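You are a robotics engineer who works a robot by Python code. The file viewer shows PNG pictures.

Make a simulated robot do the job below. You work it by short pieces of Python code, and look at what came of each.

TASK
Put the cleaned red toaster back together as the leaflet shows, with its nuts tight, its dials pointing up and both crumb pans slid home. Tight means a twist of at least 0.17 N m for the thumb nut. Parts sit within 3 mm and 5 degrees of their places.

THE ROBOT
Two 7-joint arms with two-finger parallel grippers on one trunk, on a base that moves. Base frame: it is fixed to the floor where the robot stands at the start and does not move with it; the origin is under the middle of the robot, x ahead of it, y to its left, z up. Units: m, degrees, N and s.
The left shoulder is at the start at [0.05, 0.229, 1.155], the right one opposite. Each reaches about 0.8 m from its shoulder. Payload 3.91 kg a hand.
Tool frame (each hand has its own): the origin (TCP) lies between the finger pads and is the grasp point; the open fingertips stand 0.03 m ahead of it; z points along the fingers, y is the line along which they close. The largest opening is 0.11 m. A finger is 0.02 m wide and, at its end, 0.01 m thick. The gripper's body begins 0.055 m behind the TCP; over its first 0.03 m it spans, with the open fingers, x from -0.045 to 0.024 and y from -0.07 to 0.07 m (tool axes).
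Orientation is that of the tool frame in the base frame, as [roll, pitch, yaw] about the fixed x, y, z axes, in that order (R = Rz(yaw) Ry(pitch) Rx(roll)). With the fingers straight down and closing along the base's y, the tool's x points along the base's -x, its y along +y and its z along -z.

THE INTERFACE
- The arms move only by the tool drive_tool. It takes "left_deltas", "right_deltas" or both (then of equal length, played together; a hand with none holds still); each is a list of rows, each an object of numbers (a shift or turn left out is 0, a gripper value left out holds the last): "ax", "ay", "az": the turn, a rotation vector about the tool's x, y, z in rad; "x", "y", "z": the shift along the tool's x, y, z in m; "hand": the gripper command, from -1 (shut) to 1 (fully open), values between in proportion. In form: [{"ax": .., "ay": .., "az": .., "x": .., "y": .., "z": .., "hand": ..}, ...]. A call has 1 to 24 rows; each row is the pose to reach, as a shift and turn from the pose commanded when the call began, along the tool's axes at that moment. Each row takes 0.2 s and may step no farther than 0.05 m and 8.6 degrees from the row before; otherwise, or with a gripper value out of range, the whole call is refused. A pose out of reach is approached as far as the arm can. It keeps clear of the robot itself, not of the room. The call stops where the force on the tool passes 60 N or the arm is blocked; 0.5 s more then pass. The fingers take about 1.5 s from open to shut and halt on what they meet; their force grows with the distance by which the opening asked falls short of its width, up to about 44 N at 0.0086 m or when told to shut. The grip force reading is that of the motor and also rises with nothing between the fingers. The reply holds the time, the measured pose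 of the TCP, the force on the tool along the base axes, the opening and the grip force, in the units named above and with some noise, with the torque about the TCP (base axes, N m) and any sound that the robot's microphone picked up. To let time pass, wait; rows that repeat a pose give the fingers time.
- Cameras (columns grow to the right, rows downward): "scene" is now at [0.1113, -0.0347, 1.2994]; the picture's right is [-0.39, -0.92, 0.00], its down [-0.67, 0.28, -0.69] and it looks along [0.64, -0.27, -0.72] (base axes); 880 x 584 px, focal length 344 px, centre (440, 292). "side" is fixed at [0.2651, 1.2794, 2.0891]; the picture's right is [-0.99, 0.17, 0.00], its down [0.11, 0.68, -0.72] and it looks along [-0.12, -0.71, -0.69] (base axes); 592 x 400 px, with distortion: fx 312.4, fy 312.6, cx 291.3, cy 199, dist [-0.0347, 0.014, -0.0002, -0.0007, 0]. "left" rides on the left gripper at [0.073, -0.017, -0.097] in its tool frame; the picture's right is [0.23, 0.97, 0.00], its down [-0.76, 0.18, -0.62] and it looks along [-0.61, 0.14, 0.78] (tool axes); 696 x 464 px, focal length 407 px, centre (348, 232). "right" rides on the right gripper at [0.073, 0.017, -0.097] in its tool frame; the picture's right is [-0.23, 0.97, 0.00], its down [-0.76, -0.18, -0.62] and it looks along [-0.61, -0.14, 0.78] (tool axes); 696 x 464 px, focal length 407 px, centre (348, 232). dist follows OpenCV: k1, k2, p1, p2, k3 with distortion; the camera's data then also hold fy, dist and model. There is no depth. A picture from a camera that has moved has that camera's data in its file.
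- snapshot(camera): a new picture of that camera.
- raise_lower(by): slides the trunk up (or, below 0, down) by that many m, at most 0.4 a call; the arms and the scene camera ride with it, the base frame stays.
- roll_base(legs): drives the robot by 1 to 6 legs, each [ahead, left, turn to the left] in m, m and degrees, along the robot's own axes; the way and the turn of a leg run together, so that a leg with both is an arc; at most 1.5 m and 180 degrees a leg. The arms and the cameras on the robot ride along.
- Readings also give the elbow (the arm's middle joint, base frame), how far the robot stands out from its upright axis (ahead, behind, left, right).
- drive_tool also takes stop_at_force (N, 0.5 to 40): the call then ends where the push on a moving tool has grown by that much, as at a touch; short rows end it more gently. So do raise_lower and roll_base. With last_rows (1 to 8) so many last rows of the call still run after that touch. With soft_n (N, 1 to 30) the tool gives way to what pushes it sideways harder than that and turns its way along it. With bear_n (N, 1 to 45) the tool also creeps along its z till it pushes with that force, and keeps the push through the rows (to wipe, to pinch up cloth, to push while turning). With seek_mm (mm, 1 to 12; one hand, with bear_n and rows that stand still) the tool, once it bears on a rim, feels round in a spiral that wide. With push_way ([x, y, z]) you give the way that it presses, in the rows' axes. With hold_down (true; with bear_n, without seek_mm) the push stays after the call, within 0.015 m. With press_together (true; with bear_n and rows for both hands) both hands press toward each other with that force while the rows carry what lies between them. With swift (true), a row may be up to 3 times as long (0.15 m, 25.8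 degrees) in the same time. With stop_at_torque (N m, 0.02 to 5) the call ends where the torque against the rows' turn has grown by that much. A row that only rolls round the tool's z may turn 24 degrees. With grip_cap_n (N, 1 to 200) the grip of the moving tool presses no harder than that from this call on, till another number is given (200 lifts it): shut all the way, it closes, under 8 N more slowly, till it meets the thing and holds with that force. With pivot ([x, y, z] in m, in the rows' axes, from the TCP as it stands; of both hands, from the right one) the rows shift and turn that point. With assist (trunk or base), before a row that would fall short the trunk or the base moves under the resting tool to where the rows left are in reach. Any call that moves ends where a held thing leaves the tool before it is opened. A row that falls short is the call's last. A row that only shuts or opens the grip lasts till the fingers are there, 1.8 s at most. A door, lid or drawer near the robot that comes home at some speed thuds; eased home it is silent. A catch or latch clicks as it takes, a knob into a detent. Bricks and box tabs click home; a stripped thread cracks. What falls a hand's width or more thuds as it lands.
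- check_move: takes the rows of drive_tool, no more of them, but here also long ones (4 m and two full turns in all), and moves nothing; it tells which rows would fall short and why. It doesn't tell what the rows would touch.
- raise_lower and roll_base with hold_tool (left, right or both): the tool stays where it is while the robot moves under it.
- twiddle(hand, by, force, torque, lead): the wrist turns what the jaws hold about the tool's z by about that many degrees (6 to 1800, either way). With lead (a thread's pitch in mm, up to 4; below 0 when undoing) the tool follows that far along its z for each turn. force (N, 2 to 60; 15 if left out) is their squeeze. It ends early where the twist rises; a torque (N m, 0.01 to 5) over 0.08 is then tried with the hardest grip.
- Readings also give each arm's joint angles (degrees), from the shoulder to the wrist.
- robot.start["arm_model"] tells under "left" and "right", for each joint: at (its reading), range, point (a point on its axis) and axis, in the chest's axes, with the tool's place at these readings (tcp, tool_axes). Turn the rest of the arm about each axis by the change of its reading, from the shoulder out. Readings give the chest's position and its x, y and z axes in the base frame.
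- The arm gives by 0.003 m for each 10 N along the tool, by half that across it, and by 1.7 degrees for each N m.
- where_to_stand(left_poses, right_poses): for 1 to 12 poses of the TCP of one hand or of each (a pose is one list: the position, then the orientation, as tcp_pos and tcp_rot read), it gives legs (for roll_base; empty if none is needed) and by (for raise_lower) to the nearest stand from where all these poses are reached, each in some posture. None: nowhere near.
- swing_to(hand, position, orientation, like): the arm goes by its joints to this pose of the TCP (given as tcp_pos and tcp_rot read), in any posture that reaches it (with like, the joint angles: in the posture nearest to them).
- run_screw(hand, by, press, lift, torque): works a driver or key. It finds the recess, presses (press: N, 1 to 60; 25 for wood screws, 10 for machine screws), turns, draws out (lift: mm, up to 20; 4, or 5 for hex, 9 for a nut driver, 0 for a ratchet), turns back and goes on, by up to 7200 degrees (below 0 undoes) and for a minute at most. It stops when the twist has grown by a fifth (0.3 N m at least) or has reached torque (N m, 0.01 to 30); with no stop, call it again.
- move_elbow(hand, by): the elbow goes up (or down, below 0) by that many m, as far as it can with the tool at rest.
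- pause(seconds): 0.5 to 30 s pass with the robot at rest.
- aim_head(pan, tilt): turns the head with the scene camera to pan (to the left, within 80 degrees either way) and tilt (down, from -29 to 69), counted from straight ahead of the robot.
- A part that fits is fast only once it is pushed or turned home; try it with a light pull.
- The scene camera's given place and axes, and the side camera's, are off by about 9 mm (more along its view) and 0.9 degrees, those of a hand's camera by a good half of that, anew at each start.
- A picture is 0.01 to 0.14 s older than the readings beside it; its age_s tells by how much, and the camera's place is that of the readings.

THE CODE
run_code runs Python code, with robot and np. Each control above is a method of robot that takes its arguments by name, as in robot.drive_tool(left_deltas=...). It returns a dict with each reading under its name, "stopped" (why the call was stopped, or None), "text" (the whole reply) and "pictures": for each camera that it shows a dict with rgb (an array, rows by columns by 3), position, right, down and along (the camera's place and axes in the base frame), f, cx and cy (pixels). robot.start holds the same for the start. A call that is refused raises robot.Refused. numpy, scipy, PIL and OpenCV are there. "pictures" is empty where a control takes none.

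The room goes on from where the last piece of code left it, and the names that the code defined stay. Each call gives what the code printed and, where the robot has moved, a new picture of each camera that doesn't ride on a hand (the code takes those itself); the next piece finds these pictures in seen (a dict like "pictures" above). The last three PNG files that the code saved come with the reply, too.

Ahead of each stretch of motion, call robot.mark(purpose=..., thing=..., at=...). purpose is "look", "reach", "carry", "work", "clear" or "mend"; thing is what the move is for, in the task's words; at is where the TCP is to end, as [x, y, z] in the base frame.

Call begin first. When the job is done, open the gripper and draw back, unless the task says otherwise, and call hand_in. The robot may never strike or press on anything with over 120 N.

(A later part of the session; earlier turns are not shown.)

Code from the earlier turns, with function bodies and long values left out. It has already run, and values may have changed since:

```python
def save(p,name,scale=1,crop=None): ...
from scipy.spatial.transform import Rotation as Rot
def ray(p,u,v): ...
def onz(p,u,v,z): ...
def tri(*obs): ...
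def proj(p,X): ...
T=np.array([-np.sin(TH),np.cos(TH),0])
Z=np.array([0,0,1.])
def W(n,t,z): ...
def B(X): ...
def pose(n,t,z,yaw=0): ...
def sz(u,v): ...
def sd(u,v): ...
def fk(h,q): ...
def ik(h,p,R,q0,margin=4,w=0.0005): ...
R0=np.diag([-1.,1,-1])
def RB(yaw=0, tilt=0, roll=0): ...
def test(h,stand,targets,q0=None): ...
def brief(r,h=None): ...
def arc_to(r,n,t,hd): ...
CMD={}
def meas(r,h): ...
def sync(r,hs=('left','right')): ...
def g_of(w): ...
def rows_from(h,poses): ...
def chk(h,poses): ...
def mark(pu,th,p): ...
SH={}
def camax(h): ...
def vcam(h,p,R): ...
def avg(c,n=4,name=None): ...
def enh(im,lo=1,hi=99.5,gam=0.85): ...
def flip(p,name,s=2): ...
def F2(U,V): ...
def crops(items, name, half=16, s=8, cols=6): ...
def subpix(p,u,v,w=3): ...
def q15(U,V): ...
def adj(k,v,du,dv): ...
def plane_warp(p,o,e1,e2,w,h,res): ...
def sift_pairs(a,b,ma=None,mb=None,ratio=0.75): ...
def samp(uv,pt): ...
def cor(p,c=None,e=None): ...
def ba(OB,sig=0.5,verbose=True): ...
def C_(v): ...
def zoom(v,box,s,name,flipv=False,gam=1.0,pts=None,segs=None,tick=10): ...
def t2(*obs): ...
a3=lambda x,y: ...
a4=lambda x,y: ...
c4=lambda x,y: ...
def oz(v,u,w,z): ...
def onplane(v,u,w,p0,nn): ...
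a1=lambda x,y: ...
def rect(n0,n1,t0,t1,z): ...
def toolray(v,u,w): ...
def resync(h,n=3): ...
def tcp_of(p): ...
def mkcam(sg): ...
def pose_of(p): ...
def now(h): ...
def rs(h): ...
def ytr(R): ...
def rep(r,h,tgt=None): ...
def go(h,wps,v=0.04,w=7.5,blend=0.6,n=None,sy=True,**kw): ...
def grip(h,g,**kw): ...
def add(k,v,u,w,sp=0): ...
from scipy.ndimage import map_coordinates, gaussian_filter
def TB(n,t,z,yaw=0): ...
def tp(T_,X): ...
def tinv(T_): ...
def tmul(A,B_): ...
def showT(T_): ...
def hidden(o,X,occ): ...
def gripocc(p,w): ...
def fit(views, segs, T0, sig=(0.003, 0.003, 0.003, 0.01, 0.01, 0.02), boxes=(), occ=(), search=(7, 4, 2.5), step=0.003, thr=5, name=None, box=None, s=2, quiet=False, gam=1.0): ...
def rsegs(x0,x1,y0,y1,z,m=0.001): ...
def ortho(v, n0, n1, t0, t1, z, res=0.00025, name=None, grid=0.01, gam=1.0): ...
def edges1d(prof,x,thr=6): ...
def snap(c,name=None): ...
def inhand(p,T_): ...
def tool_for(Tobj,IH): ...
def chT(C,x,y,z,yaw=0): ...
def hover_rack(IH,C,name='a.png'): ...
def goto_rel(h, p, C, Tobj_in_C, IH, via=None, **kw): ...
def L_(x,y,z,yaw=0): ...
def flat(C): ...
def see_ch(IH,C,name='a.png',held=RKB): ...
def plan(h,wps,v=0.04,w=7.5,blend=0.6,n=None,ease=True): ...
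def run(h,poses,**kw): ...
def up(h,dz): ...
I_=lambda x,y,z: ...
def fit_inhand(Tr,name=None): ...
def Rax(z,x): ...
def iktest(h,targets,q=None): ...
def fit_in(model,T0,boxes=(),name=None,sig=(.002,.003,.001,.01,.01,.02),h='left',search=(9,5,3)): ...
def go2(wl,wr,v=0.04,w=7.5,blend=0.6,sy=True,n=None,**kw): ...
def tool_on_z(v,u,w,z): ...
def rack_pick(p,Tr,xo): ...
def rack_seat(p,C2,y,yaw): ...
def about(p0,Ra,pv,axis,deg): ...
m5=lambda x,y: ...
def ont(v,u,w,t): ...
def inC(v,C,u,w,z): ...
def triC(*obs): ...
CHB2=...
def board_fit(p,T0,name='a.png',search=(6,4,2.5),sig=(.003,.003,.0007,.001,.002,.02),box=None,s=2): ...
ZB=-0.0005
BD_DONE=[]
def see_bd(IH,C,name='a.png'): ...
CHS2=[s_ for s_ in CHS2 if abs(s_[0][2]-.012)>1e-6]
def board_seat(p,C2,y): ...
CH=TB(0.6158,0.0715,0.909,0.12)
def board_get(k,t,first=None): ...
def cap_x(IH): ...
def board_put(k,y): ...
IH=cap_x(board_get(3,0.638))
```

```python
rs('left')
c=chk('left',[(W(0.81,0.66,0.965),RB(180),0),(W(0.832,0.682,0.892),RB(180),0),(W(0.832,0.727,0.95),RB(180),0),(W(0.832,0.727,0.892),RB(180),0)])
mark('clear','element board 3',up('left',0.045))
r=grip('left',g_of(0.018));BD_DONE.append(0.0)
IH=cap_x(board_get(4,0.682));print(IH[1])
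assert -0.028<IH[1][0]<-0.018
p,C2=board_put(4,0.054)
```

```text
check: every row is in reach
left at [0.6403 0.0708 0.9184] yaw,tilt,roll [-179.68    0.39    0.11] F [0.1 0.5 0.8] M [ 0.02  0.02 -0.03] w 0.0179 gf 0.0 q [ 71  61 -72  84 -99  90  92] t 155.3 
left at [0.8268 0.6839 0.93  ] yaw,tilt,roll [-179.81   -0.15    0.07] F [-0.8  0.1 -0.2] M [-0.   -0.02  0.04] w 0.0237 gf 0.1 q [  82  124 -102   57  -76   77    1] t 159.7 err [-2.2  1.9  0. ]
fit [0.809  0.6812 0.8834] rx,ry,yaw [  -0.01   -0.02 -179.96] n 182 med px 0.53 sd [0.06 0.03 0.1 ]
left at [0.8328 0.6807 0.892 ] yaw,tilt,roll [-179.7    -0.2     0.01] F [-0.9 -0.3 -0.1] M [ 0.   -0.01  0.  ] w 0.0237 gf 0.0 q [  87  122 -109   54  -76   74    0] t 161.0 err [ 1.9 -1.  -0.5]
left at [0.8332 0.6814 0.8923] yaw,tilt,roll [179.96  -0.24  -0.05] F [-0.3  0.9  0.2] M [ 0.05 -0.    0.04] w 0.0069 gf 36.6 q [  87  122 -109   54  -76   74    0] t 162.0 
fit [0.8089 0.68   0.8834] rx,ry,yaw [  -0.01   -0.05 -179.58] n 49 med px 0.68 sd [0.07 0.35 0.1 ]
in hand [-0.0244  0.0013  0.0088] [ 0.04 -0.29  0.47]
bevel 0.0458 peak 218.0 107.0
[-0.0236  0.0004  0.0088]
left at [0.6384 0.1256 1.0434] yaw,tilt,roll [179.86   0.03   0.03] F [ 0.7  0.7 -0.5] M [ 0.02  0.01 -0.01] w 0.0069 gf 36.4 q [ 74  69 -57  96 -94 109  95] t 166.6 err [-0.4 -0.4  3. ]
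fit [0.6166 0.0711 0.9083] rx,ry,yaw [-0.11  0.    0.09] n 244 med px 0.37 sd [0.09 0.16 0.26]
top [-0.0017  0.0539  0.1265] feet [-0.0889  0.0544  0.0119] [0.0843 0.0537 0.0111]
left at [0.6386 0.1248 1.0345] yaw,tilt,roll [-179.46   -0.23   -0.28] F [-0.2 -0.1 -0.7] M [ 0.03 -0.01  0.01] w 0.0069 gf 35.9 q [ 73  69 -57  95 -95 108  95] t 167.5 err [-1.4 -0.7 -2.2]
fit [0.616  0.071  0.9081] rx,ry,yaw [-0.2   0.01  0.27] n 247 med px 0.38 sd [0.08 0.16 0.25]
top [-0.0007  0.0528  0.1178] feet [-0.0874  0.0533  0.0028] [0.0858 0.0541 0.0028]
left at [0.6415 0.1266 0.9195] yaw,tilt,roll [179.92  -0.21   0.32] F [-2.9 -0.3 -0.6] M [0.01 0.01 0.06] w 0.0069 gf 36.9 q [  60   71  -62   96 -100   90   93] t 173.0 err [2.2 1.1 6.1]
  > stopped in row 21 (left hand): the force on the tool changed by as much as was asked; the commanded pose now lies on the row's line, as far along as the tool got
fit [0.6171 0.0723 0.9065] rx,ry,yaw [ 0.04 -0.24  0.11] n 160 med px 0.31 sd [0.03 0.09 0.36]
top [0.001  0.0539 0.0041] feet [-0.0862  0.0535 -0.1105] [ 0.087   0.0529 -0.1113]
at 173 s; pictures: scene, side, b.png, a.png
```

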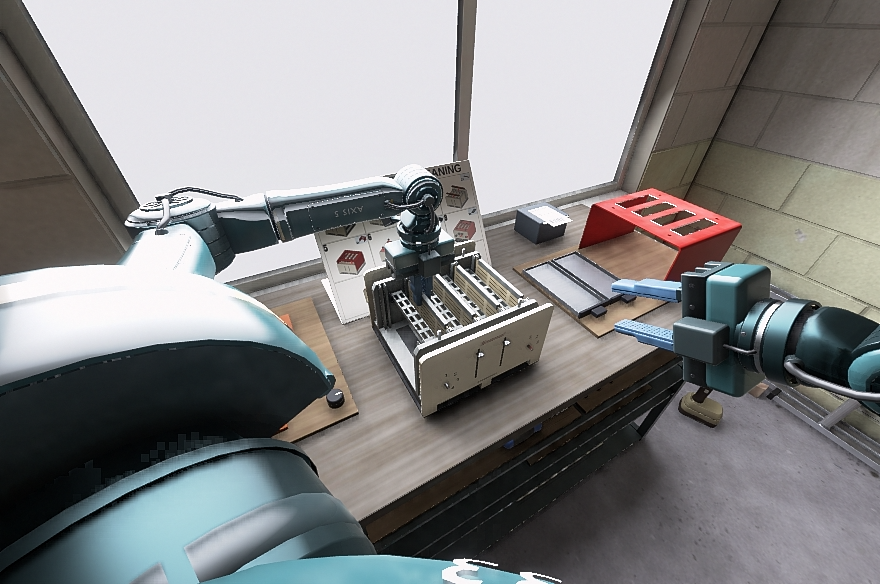

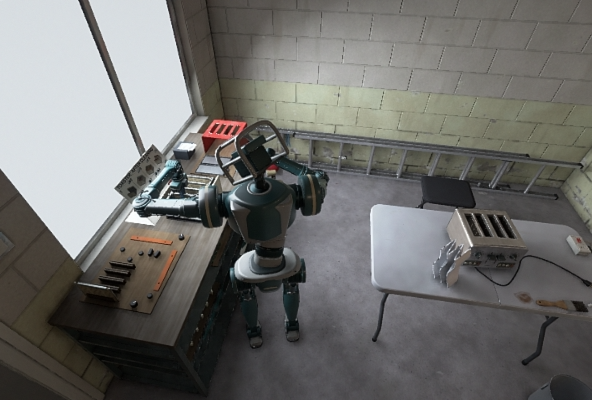

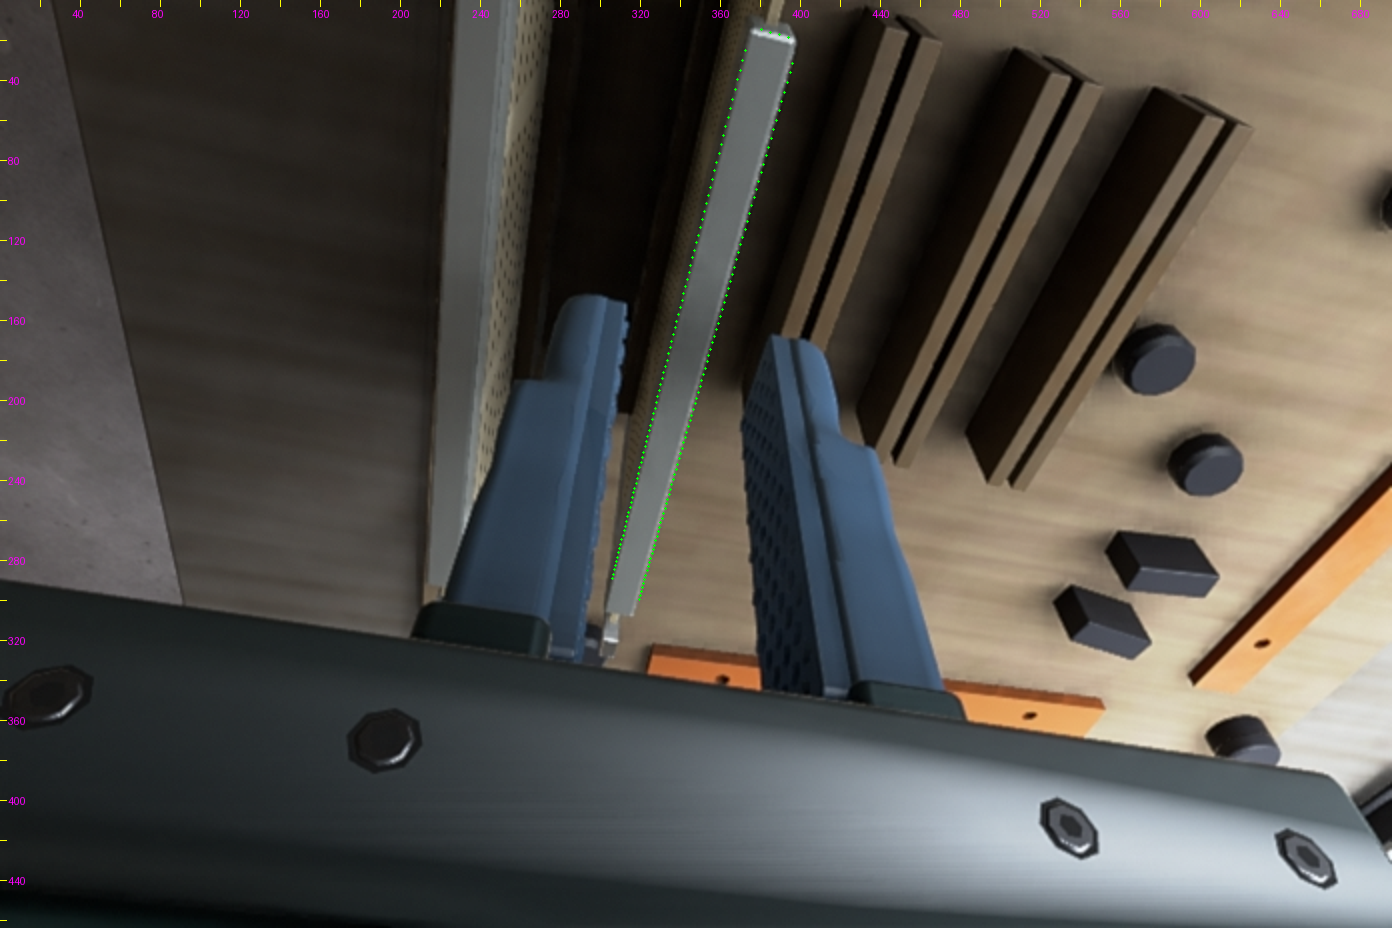

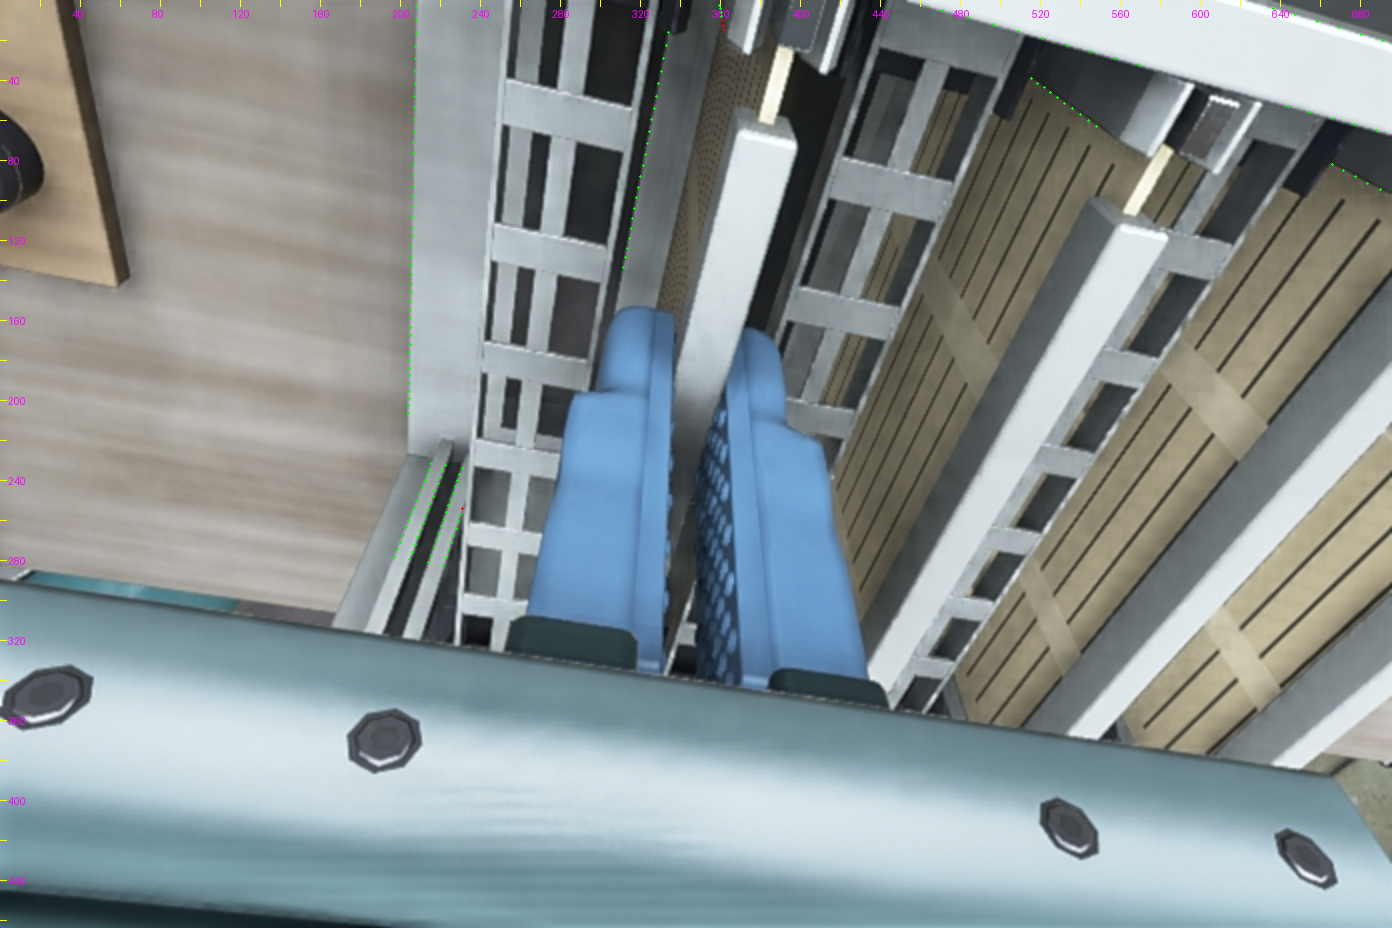

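```python
mark('clear','element board 4',up('left',0.045))
r=grip('left',g_of(0.018));BD_DONE.append(0.054)
CHS3=list(CHS2)
for y in BD_DONE: CHS2=CHS2+[((-.065,y+.004,ZB-.016),(.065,y+.004,ZB-.016)),((-.065,y-.004,ZB),(.065,y-.004,ZB))]
IH=cap_x(board_get(5,0.727));print(IH[1])
assert -0.028<IH[1][0]<-0.018
y=0.108
ph,Rh=tool_for(chT(CH,0.0003,y,0.1215,180),IH)
mark('carry','element board 5',tool_for(chT(CH,0,y,ZB,180),IH)[0])
rs('left');p0=CMD['left'][0]
r=go('left',[(p0+Z*0.055,None),(W(0.74,0.47,1.04),RB(180)),(W(0.655,0.26,1.06),RB(180)),(ph+Z*0.025,Rh),(ph,Rh)],v=0.038,blend=0.7)
p,C2=see_bd(IH,CH)
```

```text
left at [0.6414 0.1265 0.9187] yaw,tilt,roll [179.97  -0.12   0.33] F [-0.6 -0.2  0.8] M [-0.   -0.02  0.02] w 0.0178 gf 0.1 q [  60   71  -62   96 -100   90   93] t 173.5 
left at [0.8255 0.7283 0.9334] yaw,tilt,roll [-179.95   -0.08   -0.14] F [ 0.5 -0.1 -0.2] M [-0.06  0.01  0.02] w 0.0238 gf 0.1 q [  79  123 -105   47  -69   77   -8] t 178.0 err [-3.5  1.3  3.4]
fit [0.8087 0.727  0.8834] rx,ry,yaw [  -0.01   -0.02 -179.85] n 179 med px 0.41 sd [0.06 0.03 0.1 ]
left at [0.8324 0.7274 0.8917] yaw,tilt,roll [-179.95   -0.15   -0.11] F [ 0.2 -0.2  0.3] M [0.02 0.01 0.04] w 0.0238 gf 0.1 q [  86  120 -114   42  -68   73  -10] t 179.2 err [ 1.7 -0.2 -0.7]
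left at [0.8302 0.7264 0.8929] yaw,tilt,roll [-179.58   -0.25   -0.01] F [0.  0.  0.7] M [ 0.03 -0.02 -0.02] w 0.0066 gf 39.6 q [  87  120 -114   43  -69   74  -10] t 180.3 
fit [0.8066 0.7249 0.8834] rx,ry,yaw [  -0.01   -0.04 -179.37] n 51 med px 0.3 sd [0.07 0.27 0.1 ]
in hand [-0.0237  0.0013  0.0094] [-0.   -0.29  0.21]
bevel 0.0465 peak 163.0 83.0
[-0.0229  0.0004  0.0094]
left at [0.6406 0.1787 1.0403] yaw,tilt,roll [179.98  -0.2    0.09] F [-0.4  1.2  0.1] M [ 0.01 -0.03  0.04] w 0.0066 gf 39.1 q [ 55  77 -36 105 -93 111  94] t 184.7 err [ 1.8 -1.3  0.3]
fit [0.6176 0.0692 0.9082] rx,ry,yaw [0.1 0.2 0. ] n 267 med px 0.23 sd [0.06 0.07 0.11]
top [-0.0003  0.1093  0.1224] feet [-0.0866  0.1089  0.0072] [0.0866 0.1088 0.0076]
at 185 s; pictures: scene, side, b.png, a.png
```

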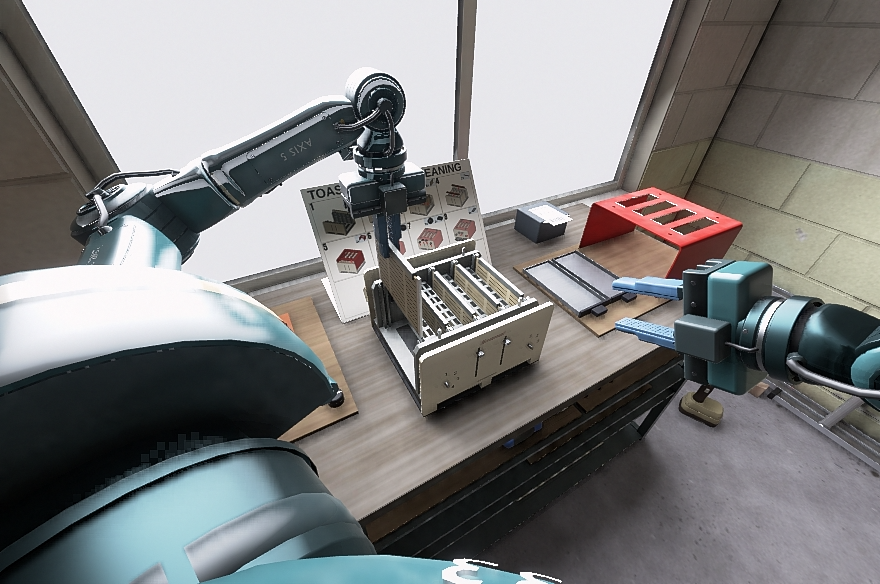

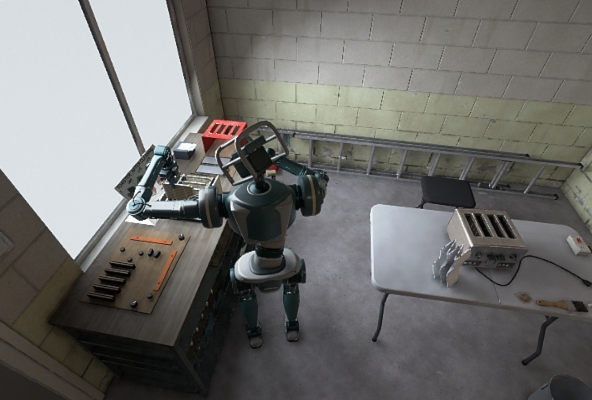

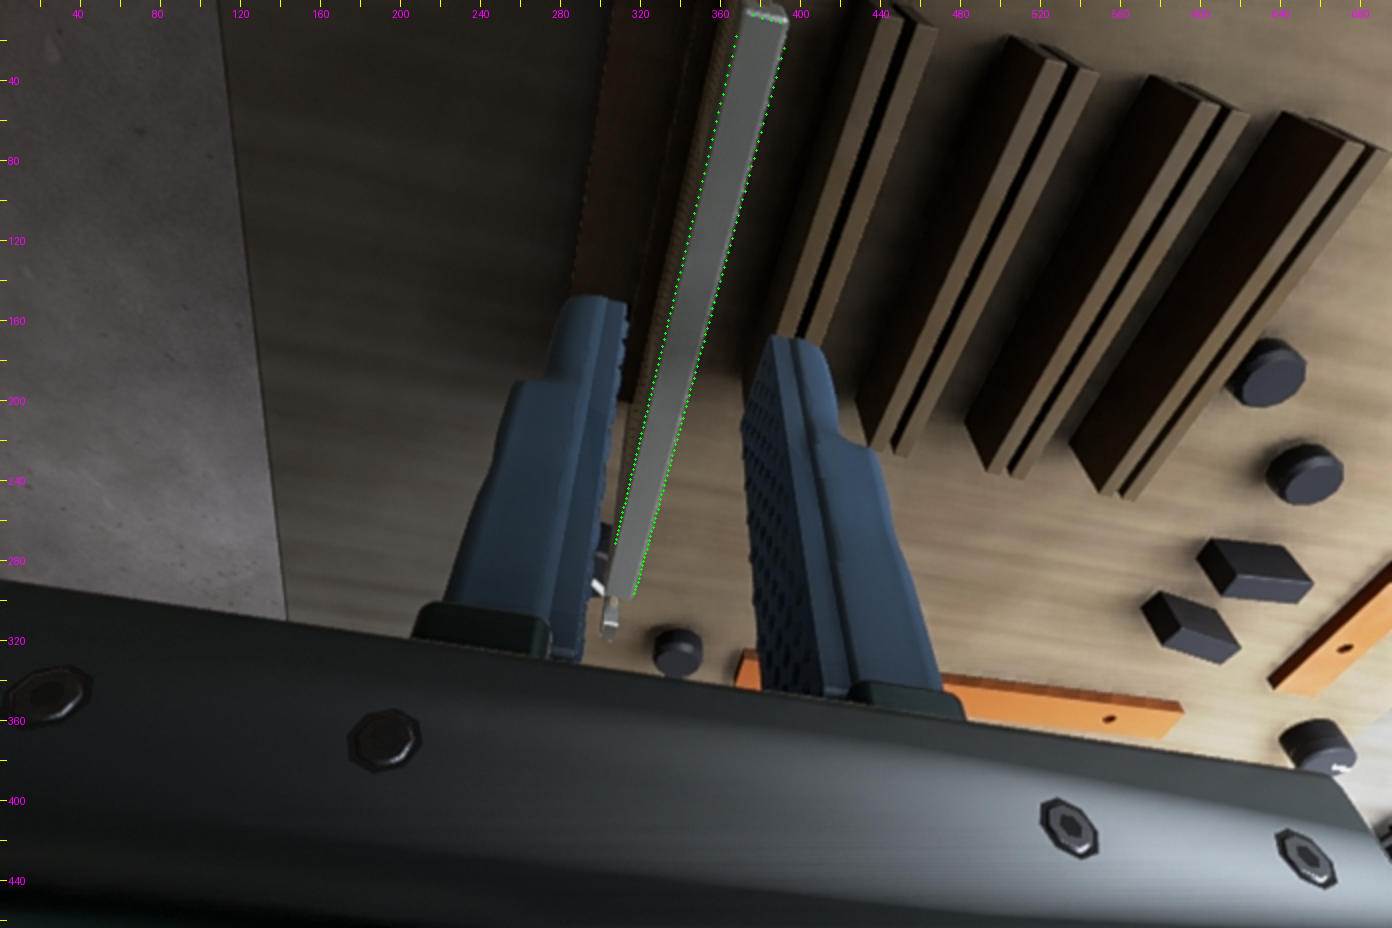

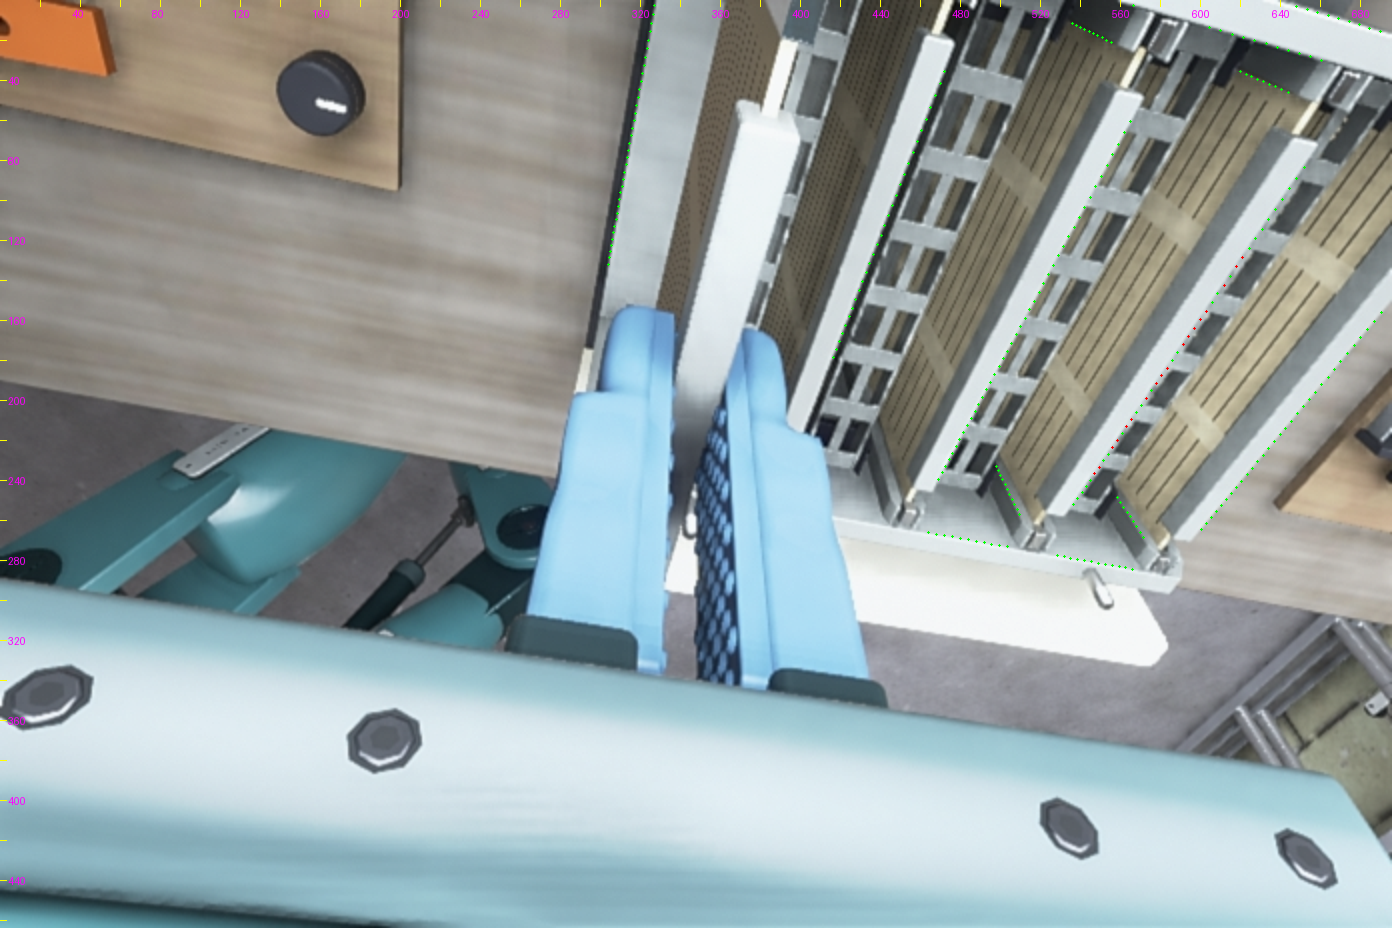

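```python
C2=(C2[0],C2[1]+T*0.001)
r=goto_rel('left',p,flat(C2),L_(0,y,ZB-0.003,180),IH,via=[L_(0,y,0.112,180)],v=0.006,blend=0.2,stop_at_force=4)
p,C2=see_bd(IH,C2)
```

```text
left at [0.6392 0.1799 0.9177] yaw,tilt,roll [-179.98   -0.16    0.21] F [ 0.2  0.2 -0.2] M [0.03 0.01 0.04] w 0.0066 gf 39.5 q [ 40  80 -43 106 -99  89  93] t 190.6 err [-1.3  1.2  3.5]
  > stopped in row 22 (left hand): the force on the tool changed by as much as was asked; the commanded pose now lies on the row's line, as far along as the tool got
fit [0.6162 0.0694 0.9053] rx,ry,yaw [ 0.3   0.17 -0.06] n 83 med px 0.17 sd [0.09 0.2  0.19]
top [-0.0001  0.11    0.0023] feet [-0.0865  0.1089 -0.1128] [ 0.0867  0.1091 -0.1126]
at 191 s; pictures: scene, side, a.png
```

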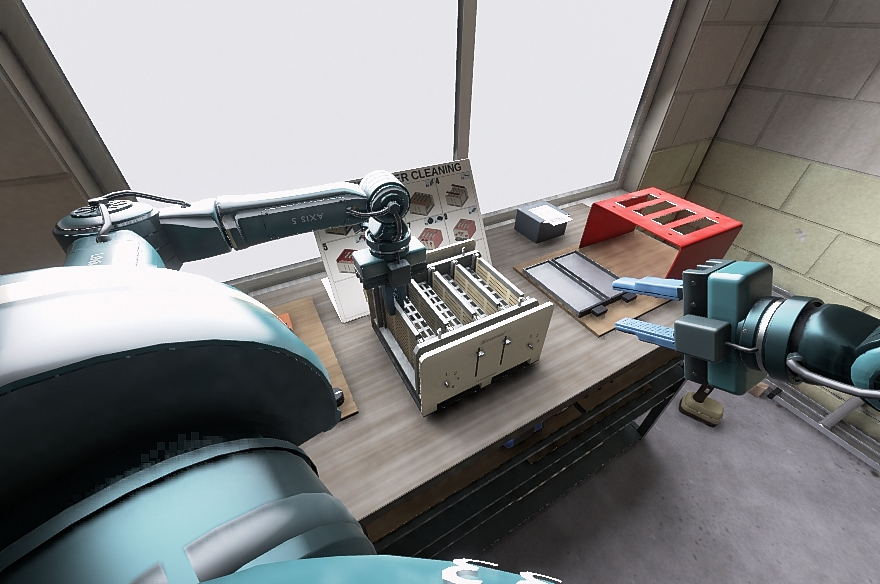

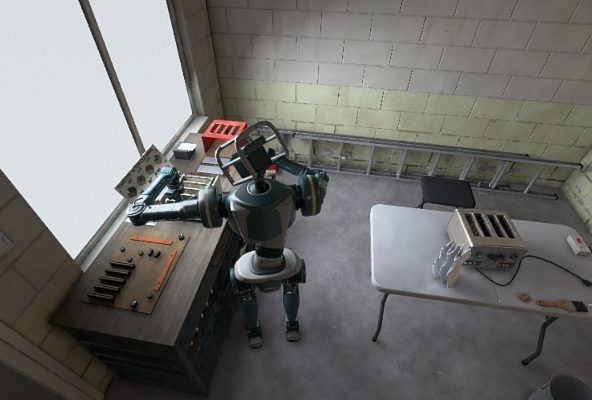

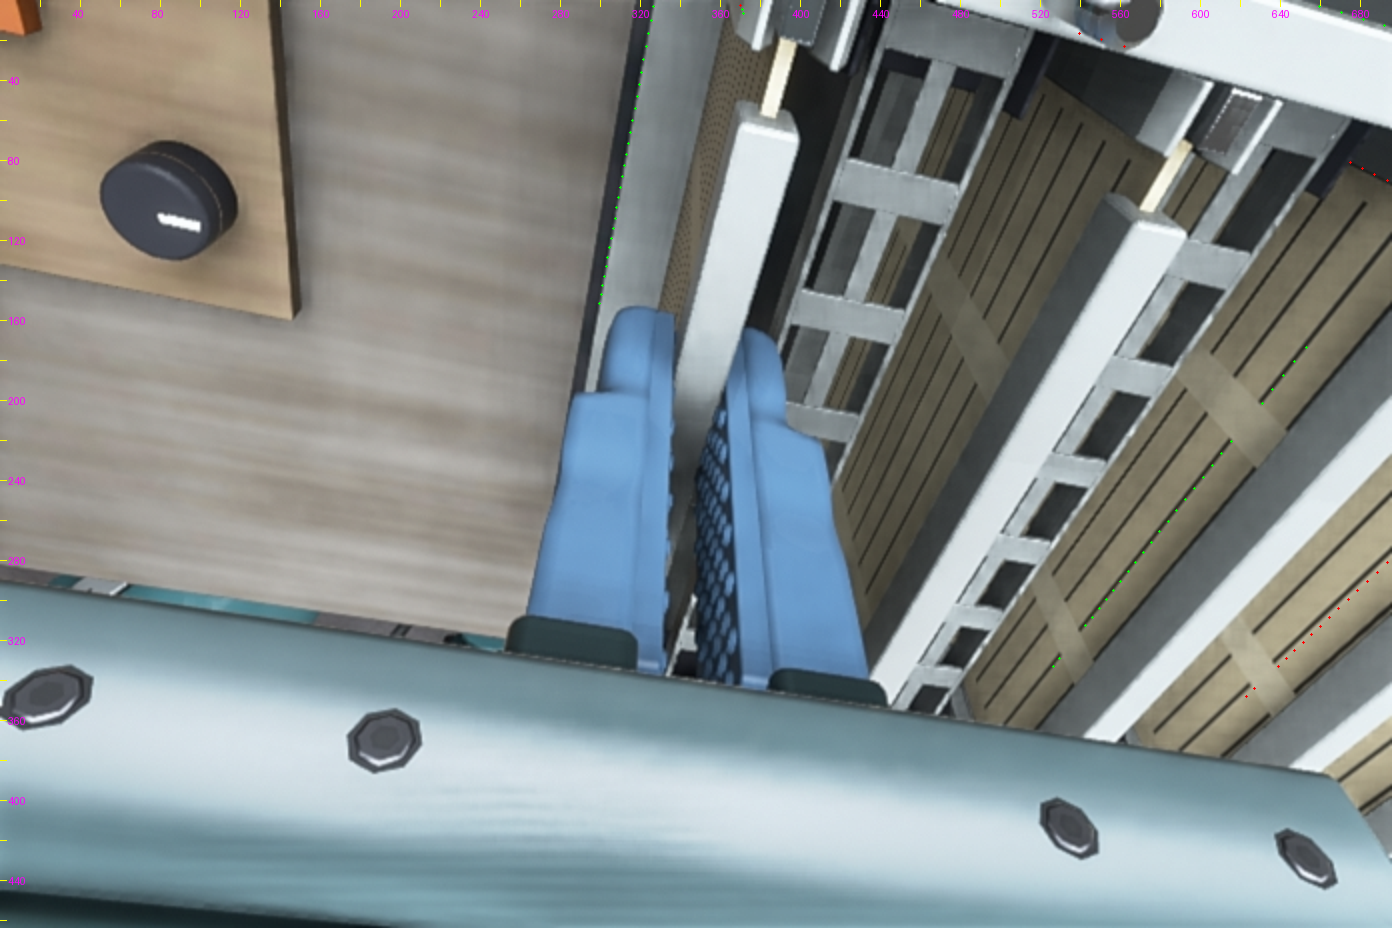

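```python
mark('clear','element board 5',up('left',0.045))
r=grip('left',g_of(0.018));BD_DONE.append(0.108)
mark('reach','clamp bar 1',W(0.784,0.3698,0.80))
r=go('left',[(up('left',0.05),None,g_of(0.026)),(W(0.73,0.33,0.96),RB(180),g_of(0.036)),(W(0.783,0.3695,0.88),RB(180)),(W(0.783,0.3695,0.828),RB(180))],blend=0.8)
def circ(cx,cy,z,r_,k=12):
    a=np.linspace(0,2*np.pi,k+1);h=r_/np.cos(np.pi/k);P_=np.c_[cx+h*np.cos(a),cy+h*np.sin(a),0*a+z];return [(P_[i],P_[i+1]) for i in range(k)]
BRS=[((-.115,e*.0116,0),(.115,e*.0116,0)) for e in(-1,1)]+[((e*.117,-.01,0),(e*.117,.01,0)) for e in(-1,1)]
for e in(-1,1): BRS+=circ(e*.081,0,0,.0036)*2
p=avg('left',3,'br1');Tr=fit(p,BRS,TB(0.7495,0.3693,0.7772,180),step=0.003,search=(8,5,3),sig=(.003,.003,.0008,.002,.002,.02),name='a.png')
```

```text
left at [0.6392 0.1799 0.9176] yaw,tilt,roll [-179.97   -0.16    0.21] F [ 1.  -0.2  0.4] M [-0.02  0.02 -0.04] w 0.0179 gf 0.0 q [ 40  80 -43 106 -99  89  93] t 191.1 
left at [0.7856 0.3722 0.8268] yaw,tilt,roll [-179.91   -0.08   -0.1 ] F [ 0.1 -0.2 -1. ] M [ 0.    0.02 -0.01] w 0.0358 gf 0.1 q [ 32 100 -71  85 -75  53  52] t 193.8 err [ 2.6  2.7 -1.2]
fit [0.7503 0.3699 0.7804] rx,ry,yaw [   0.02    0.04 -179.57] n 116 med px 0.19 sd [0.1  0.06 0.36]
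at 194 s; pictures: scene, side, a.png
```

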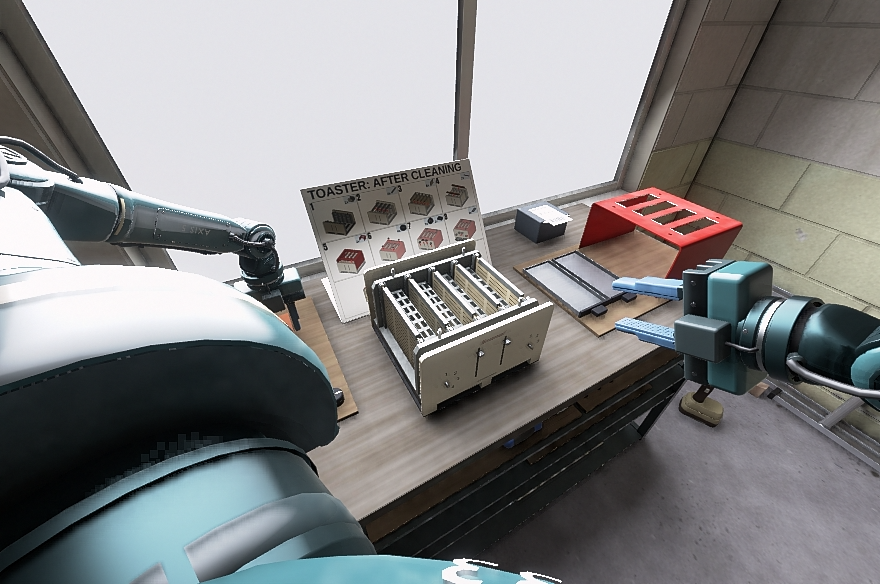

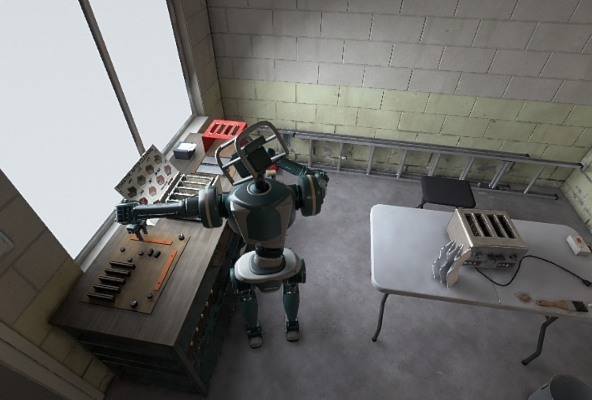

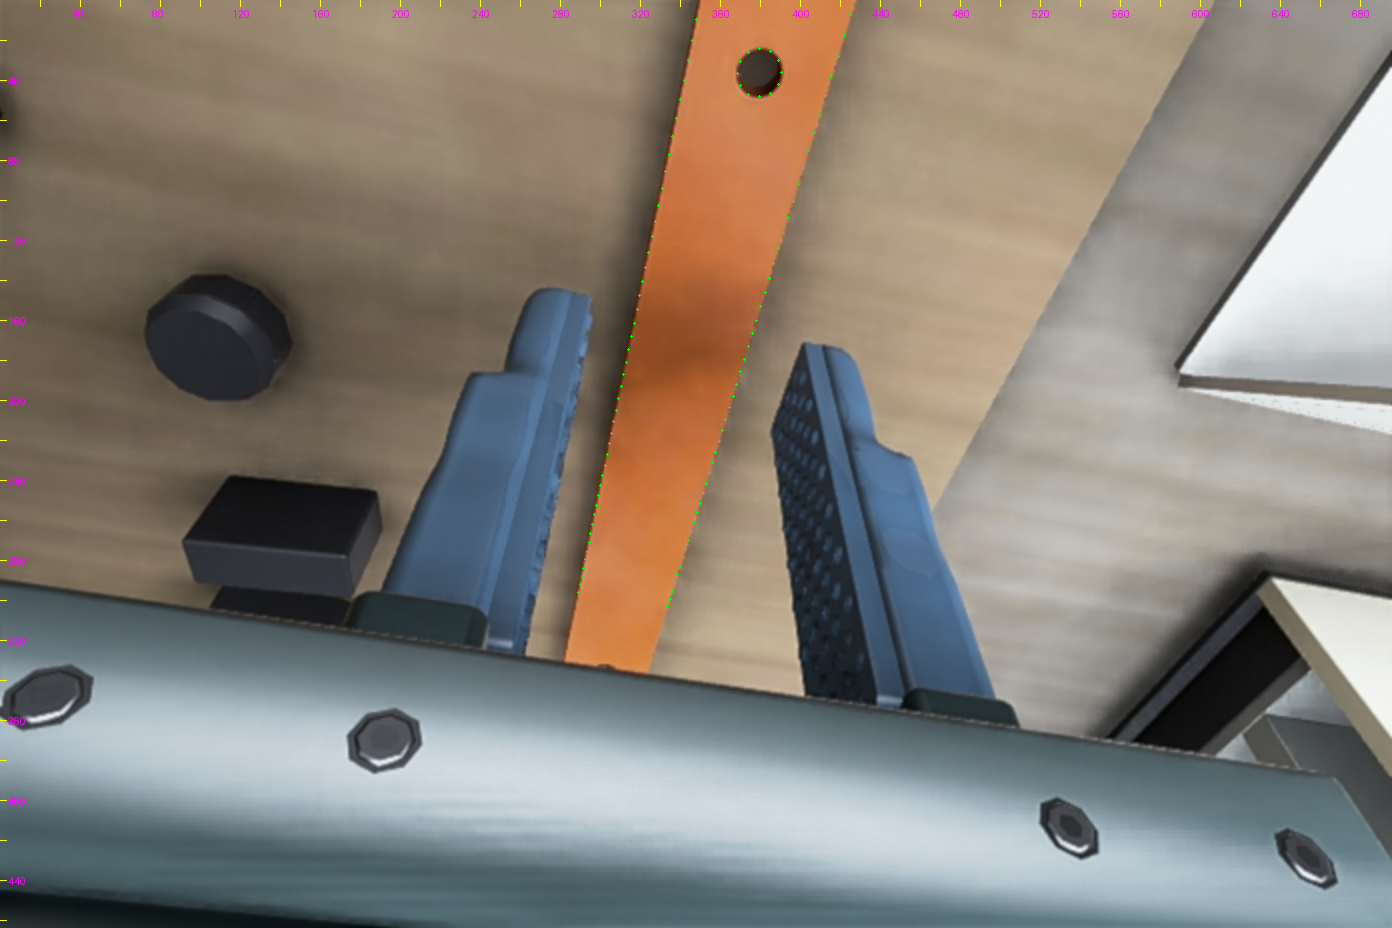

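```python
BRS=[((-.115,e*.012,0),(.115,e*.012,0)) for e in(-1,1)]+[((e*.117,-.01,0),(e*.117,.01,0)) for e in(-1,1)]
for e in(-1,1): BRS+=circ(e*.081,0,0,.0037)*2
BRB=((-.117,-.0125,-.008),(.117,.0125,.0005))
Tr=fit(p,BRS,TB(0.7495,0.3693,0.7768,180),step=0.003,search=(8,5,3),sig=(.003,.003,.0008,.002,.002,.02))
def bar_pick(p,Tr,xo):
    r=goto_rel('left',p,flat(Tr),L_(0,0,0),I_(xo,0,0.019),v=0.005,stop_at_force=3)
    r=grip('left',-1,grip_cap_n=25)
    assert 0.021<r['left_grip_width']<0.025
    IH=fit_in(BRS,Tr,name='b.png',sig=(.002,.003,.0008,.002,.002,.02))
    r=go('left',[(up('left',0.015),None)],n=3);pt,Rt=now('left')
    return fit_in(BRS,tmul((Rt,pt),IH),sig=(.001,.001,.0003,.002,.002,.01),search=(5,3))
IH=bar_pick(p,Tr,-0.032)
CH=TB(0.617,0.0717,0.9095,0.12)
ph,Rh=tool_for(chT(CH,0.093,0,0.036,90),IH);print(B(ph))
mark('carry','clamp bar 1',tool_for(chT(CH,0.093,0,0.008,90),IH)[0])
r=go('left',[(W(0.76,0.37,0.90),None),(W(0.70,0.30,0.985),RB(160)),(ph+Z*0.02,Rh),(ph,Rh)],v=0.035,blend=0.8)
CHS4=[s_ for s_ in CHS3]+[((sx*.1185,-.11,.0125),(sx*.1185,.11,.0125)) for sx in(-1,1)]
CHB4=CHB2+[((-.087,y-.004,-.116),(.087,y+.004,-.002)) for y in BD_DONE]
p=avg('left',3,'h');Tn=tmul((p['R'],p['tcp']),IH)
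zoom(p,(0,0,696,464),2,'a.png',tick=20,segs=[(tp(CH,a),tp(CH,b)) for a,b in [((x,-.119,0),(x,.119,0)) for x in(.0884,.0976)]+[((x,-.119,.0125),(x,.119,.0125)) for x in(.1185,.125)]+[((.093,y,0),(.093,y,.0185)) for y in(-.081,.081)]+[((-.07,y+e*.004,ZB),(.07,y+e*.004,ZB)) for y in BD_DONE for e in(-1,1)]])
```

```text
fit [0.7496 0.3694 0.7765] rx,ry,yaw [  -0.     -0.   -179.58] n 118 med px 0.09 sd [0.1  0.06 0.36]
left at [0.7798 0.3673 0.7996] yaw,tilt,roll [-179.93   -0.05   -0.05] F [-0.1  0.9  0.2] M [-0.    0.03 -0.01] w 0.0358 gf 0.1 q [ 30  97 -72  83 -76  50  53] t 196.0 err [-1.7 -2.4  4.1]
  > stopped in row 7 (left hand): the force on the tool changed by as much as was asked; the commanded pose now lies on the row's line, as far along as the tool got
left at [0.7798 0.3671 0.7996] yaw,tilt,roll [-179.93   -0.05   -0.03] F [ 0.8  0.3 -0.4] M [-0.    0.04  0.02] w 0.0234 gf 21.2 q [ 30  97 -72  83 -76  50  53] t 197.0 
fit [0.7487 0.3666 0.7771] rx,ry,yaw [ -0.     0.02 179.79] n 88 med px 0.1 sd [0.08 0.09 0.31]
in hand [-0.0311  0.0005  0.0225] [ 0.03 -0.04 -0.28]
left at [0.7811 0.367  0.8144] yaw,tilt,roll [179.97  -0.14  -0.26] F [-1.1 -0.2 -0.3] M [-0.03 -0.04 -0.01] w 0.0234 gf 21.5 q [ 31  99 -71  85 -76  52  53] t 198.0 err [ 1.3 -0.1 -0.2]
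fit [0.75   0.3667 0.7919] rx,ry,yaw [ -0.23   0.11 179.64] n 85 med px 0.15 sd [0.08 0.08 0.23]
in hand [-0.0311  0.0005  0.0225] [ 0.03 -0.03 -0.33]
[0.7107 0.0408 0.968 ]
left at [0.7116 0.0423 0.9693] yaw,tilt,roll [90.72  0.06  0.14] F [ 0.7 -0.3 -0.7] M [-0.02  0.    0.04] w 0.0233 gf 26.7 q [  69   50  -50   61 -114  104  -15] t 201.9 err [0.9 1.5 1.3]
at 202 s; pictures: scene, side, b.png, a.png
```

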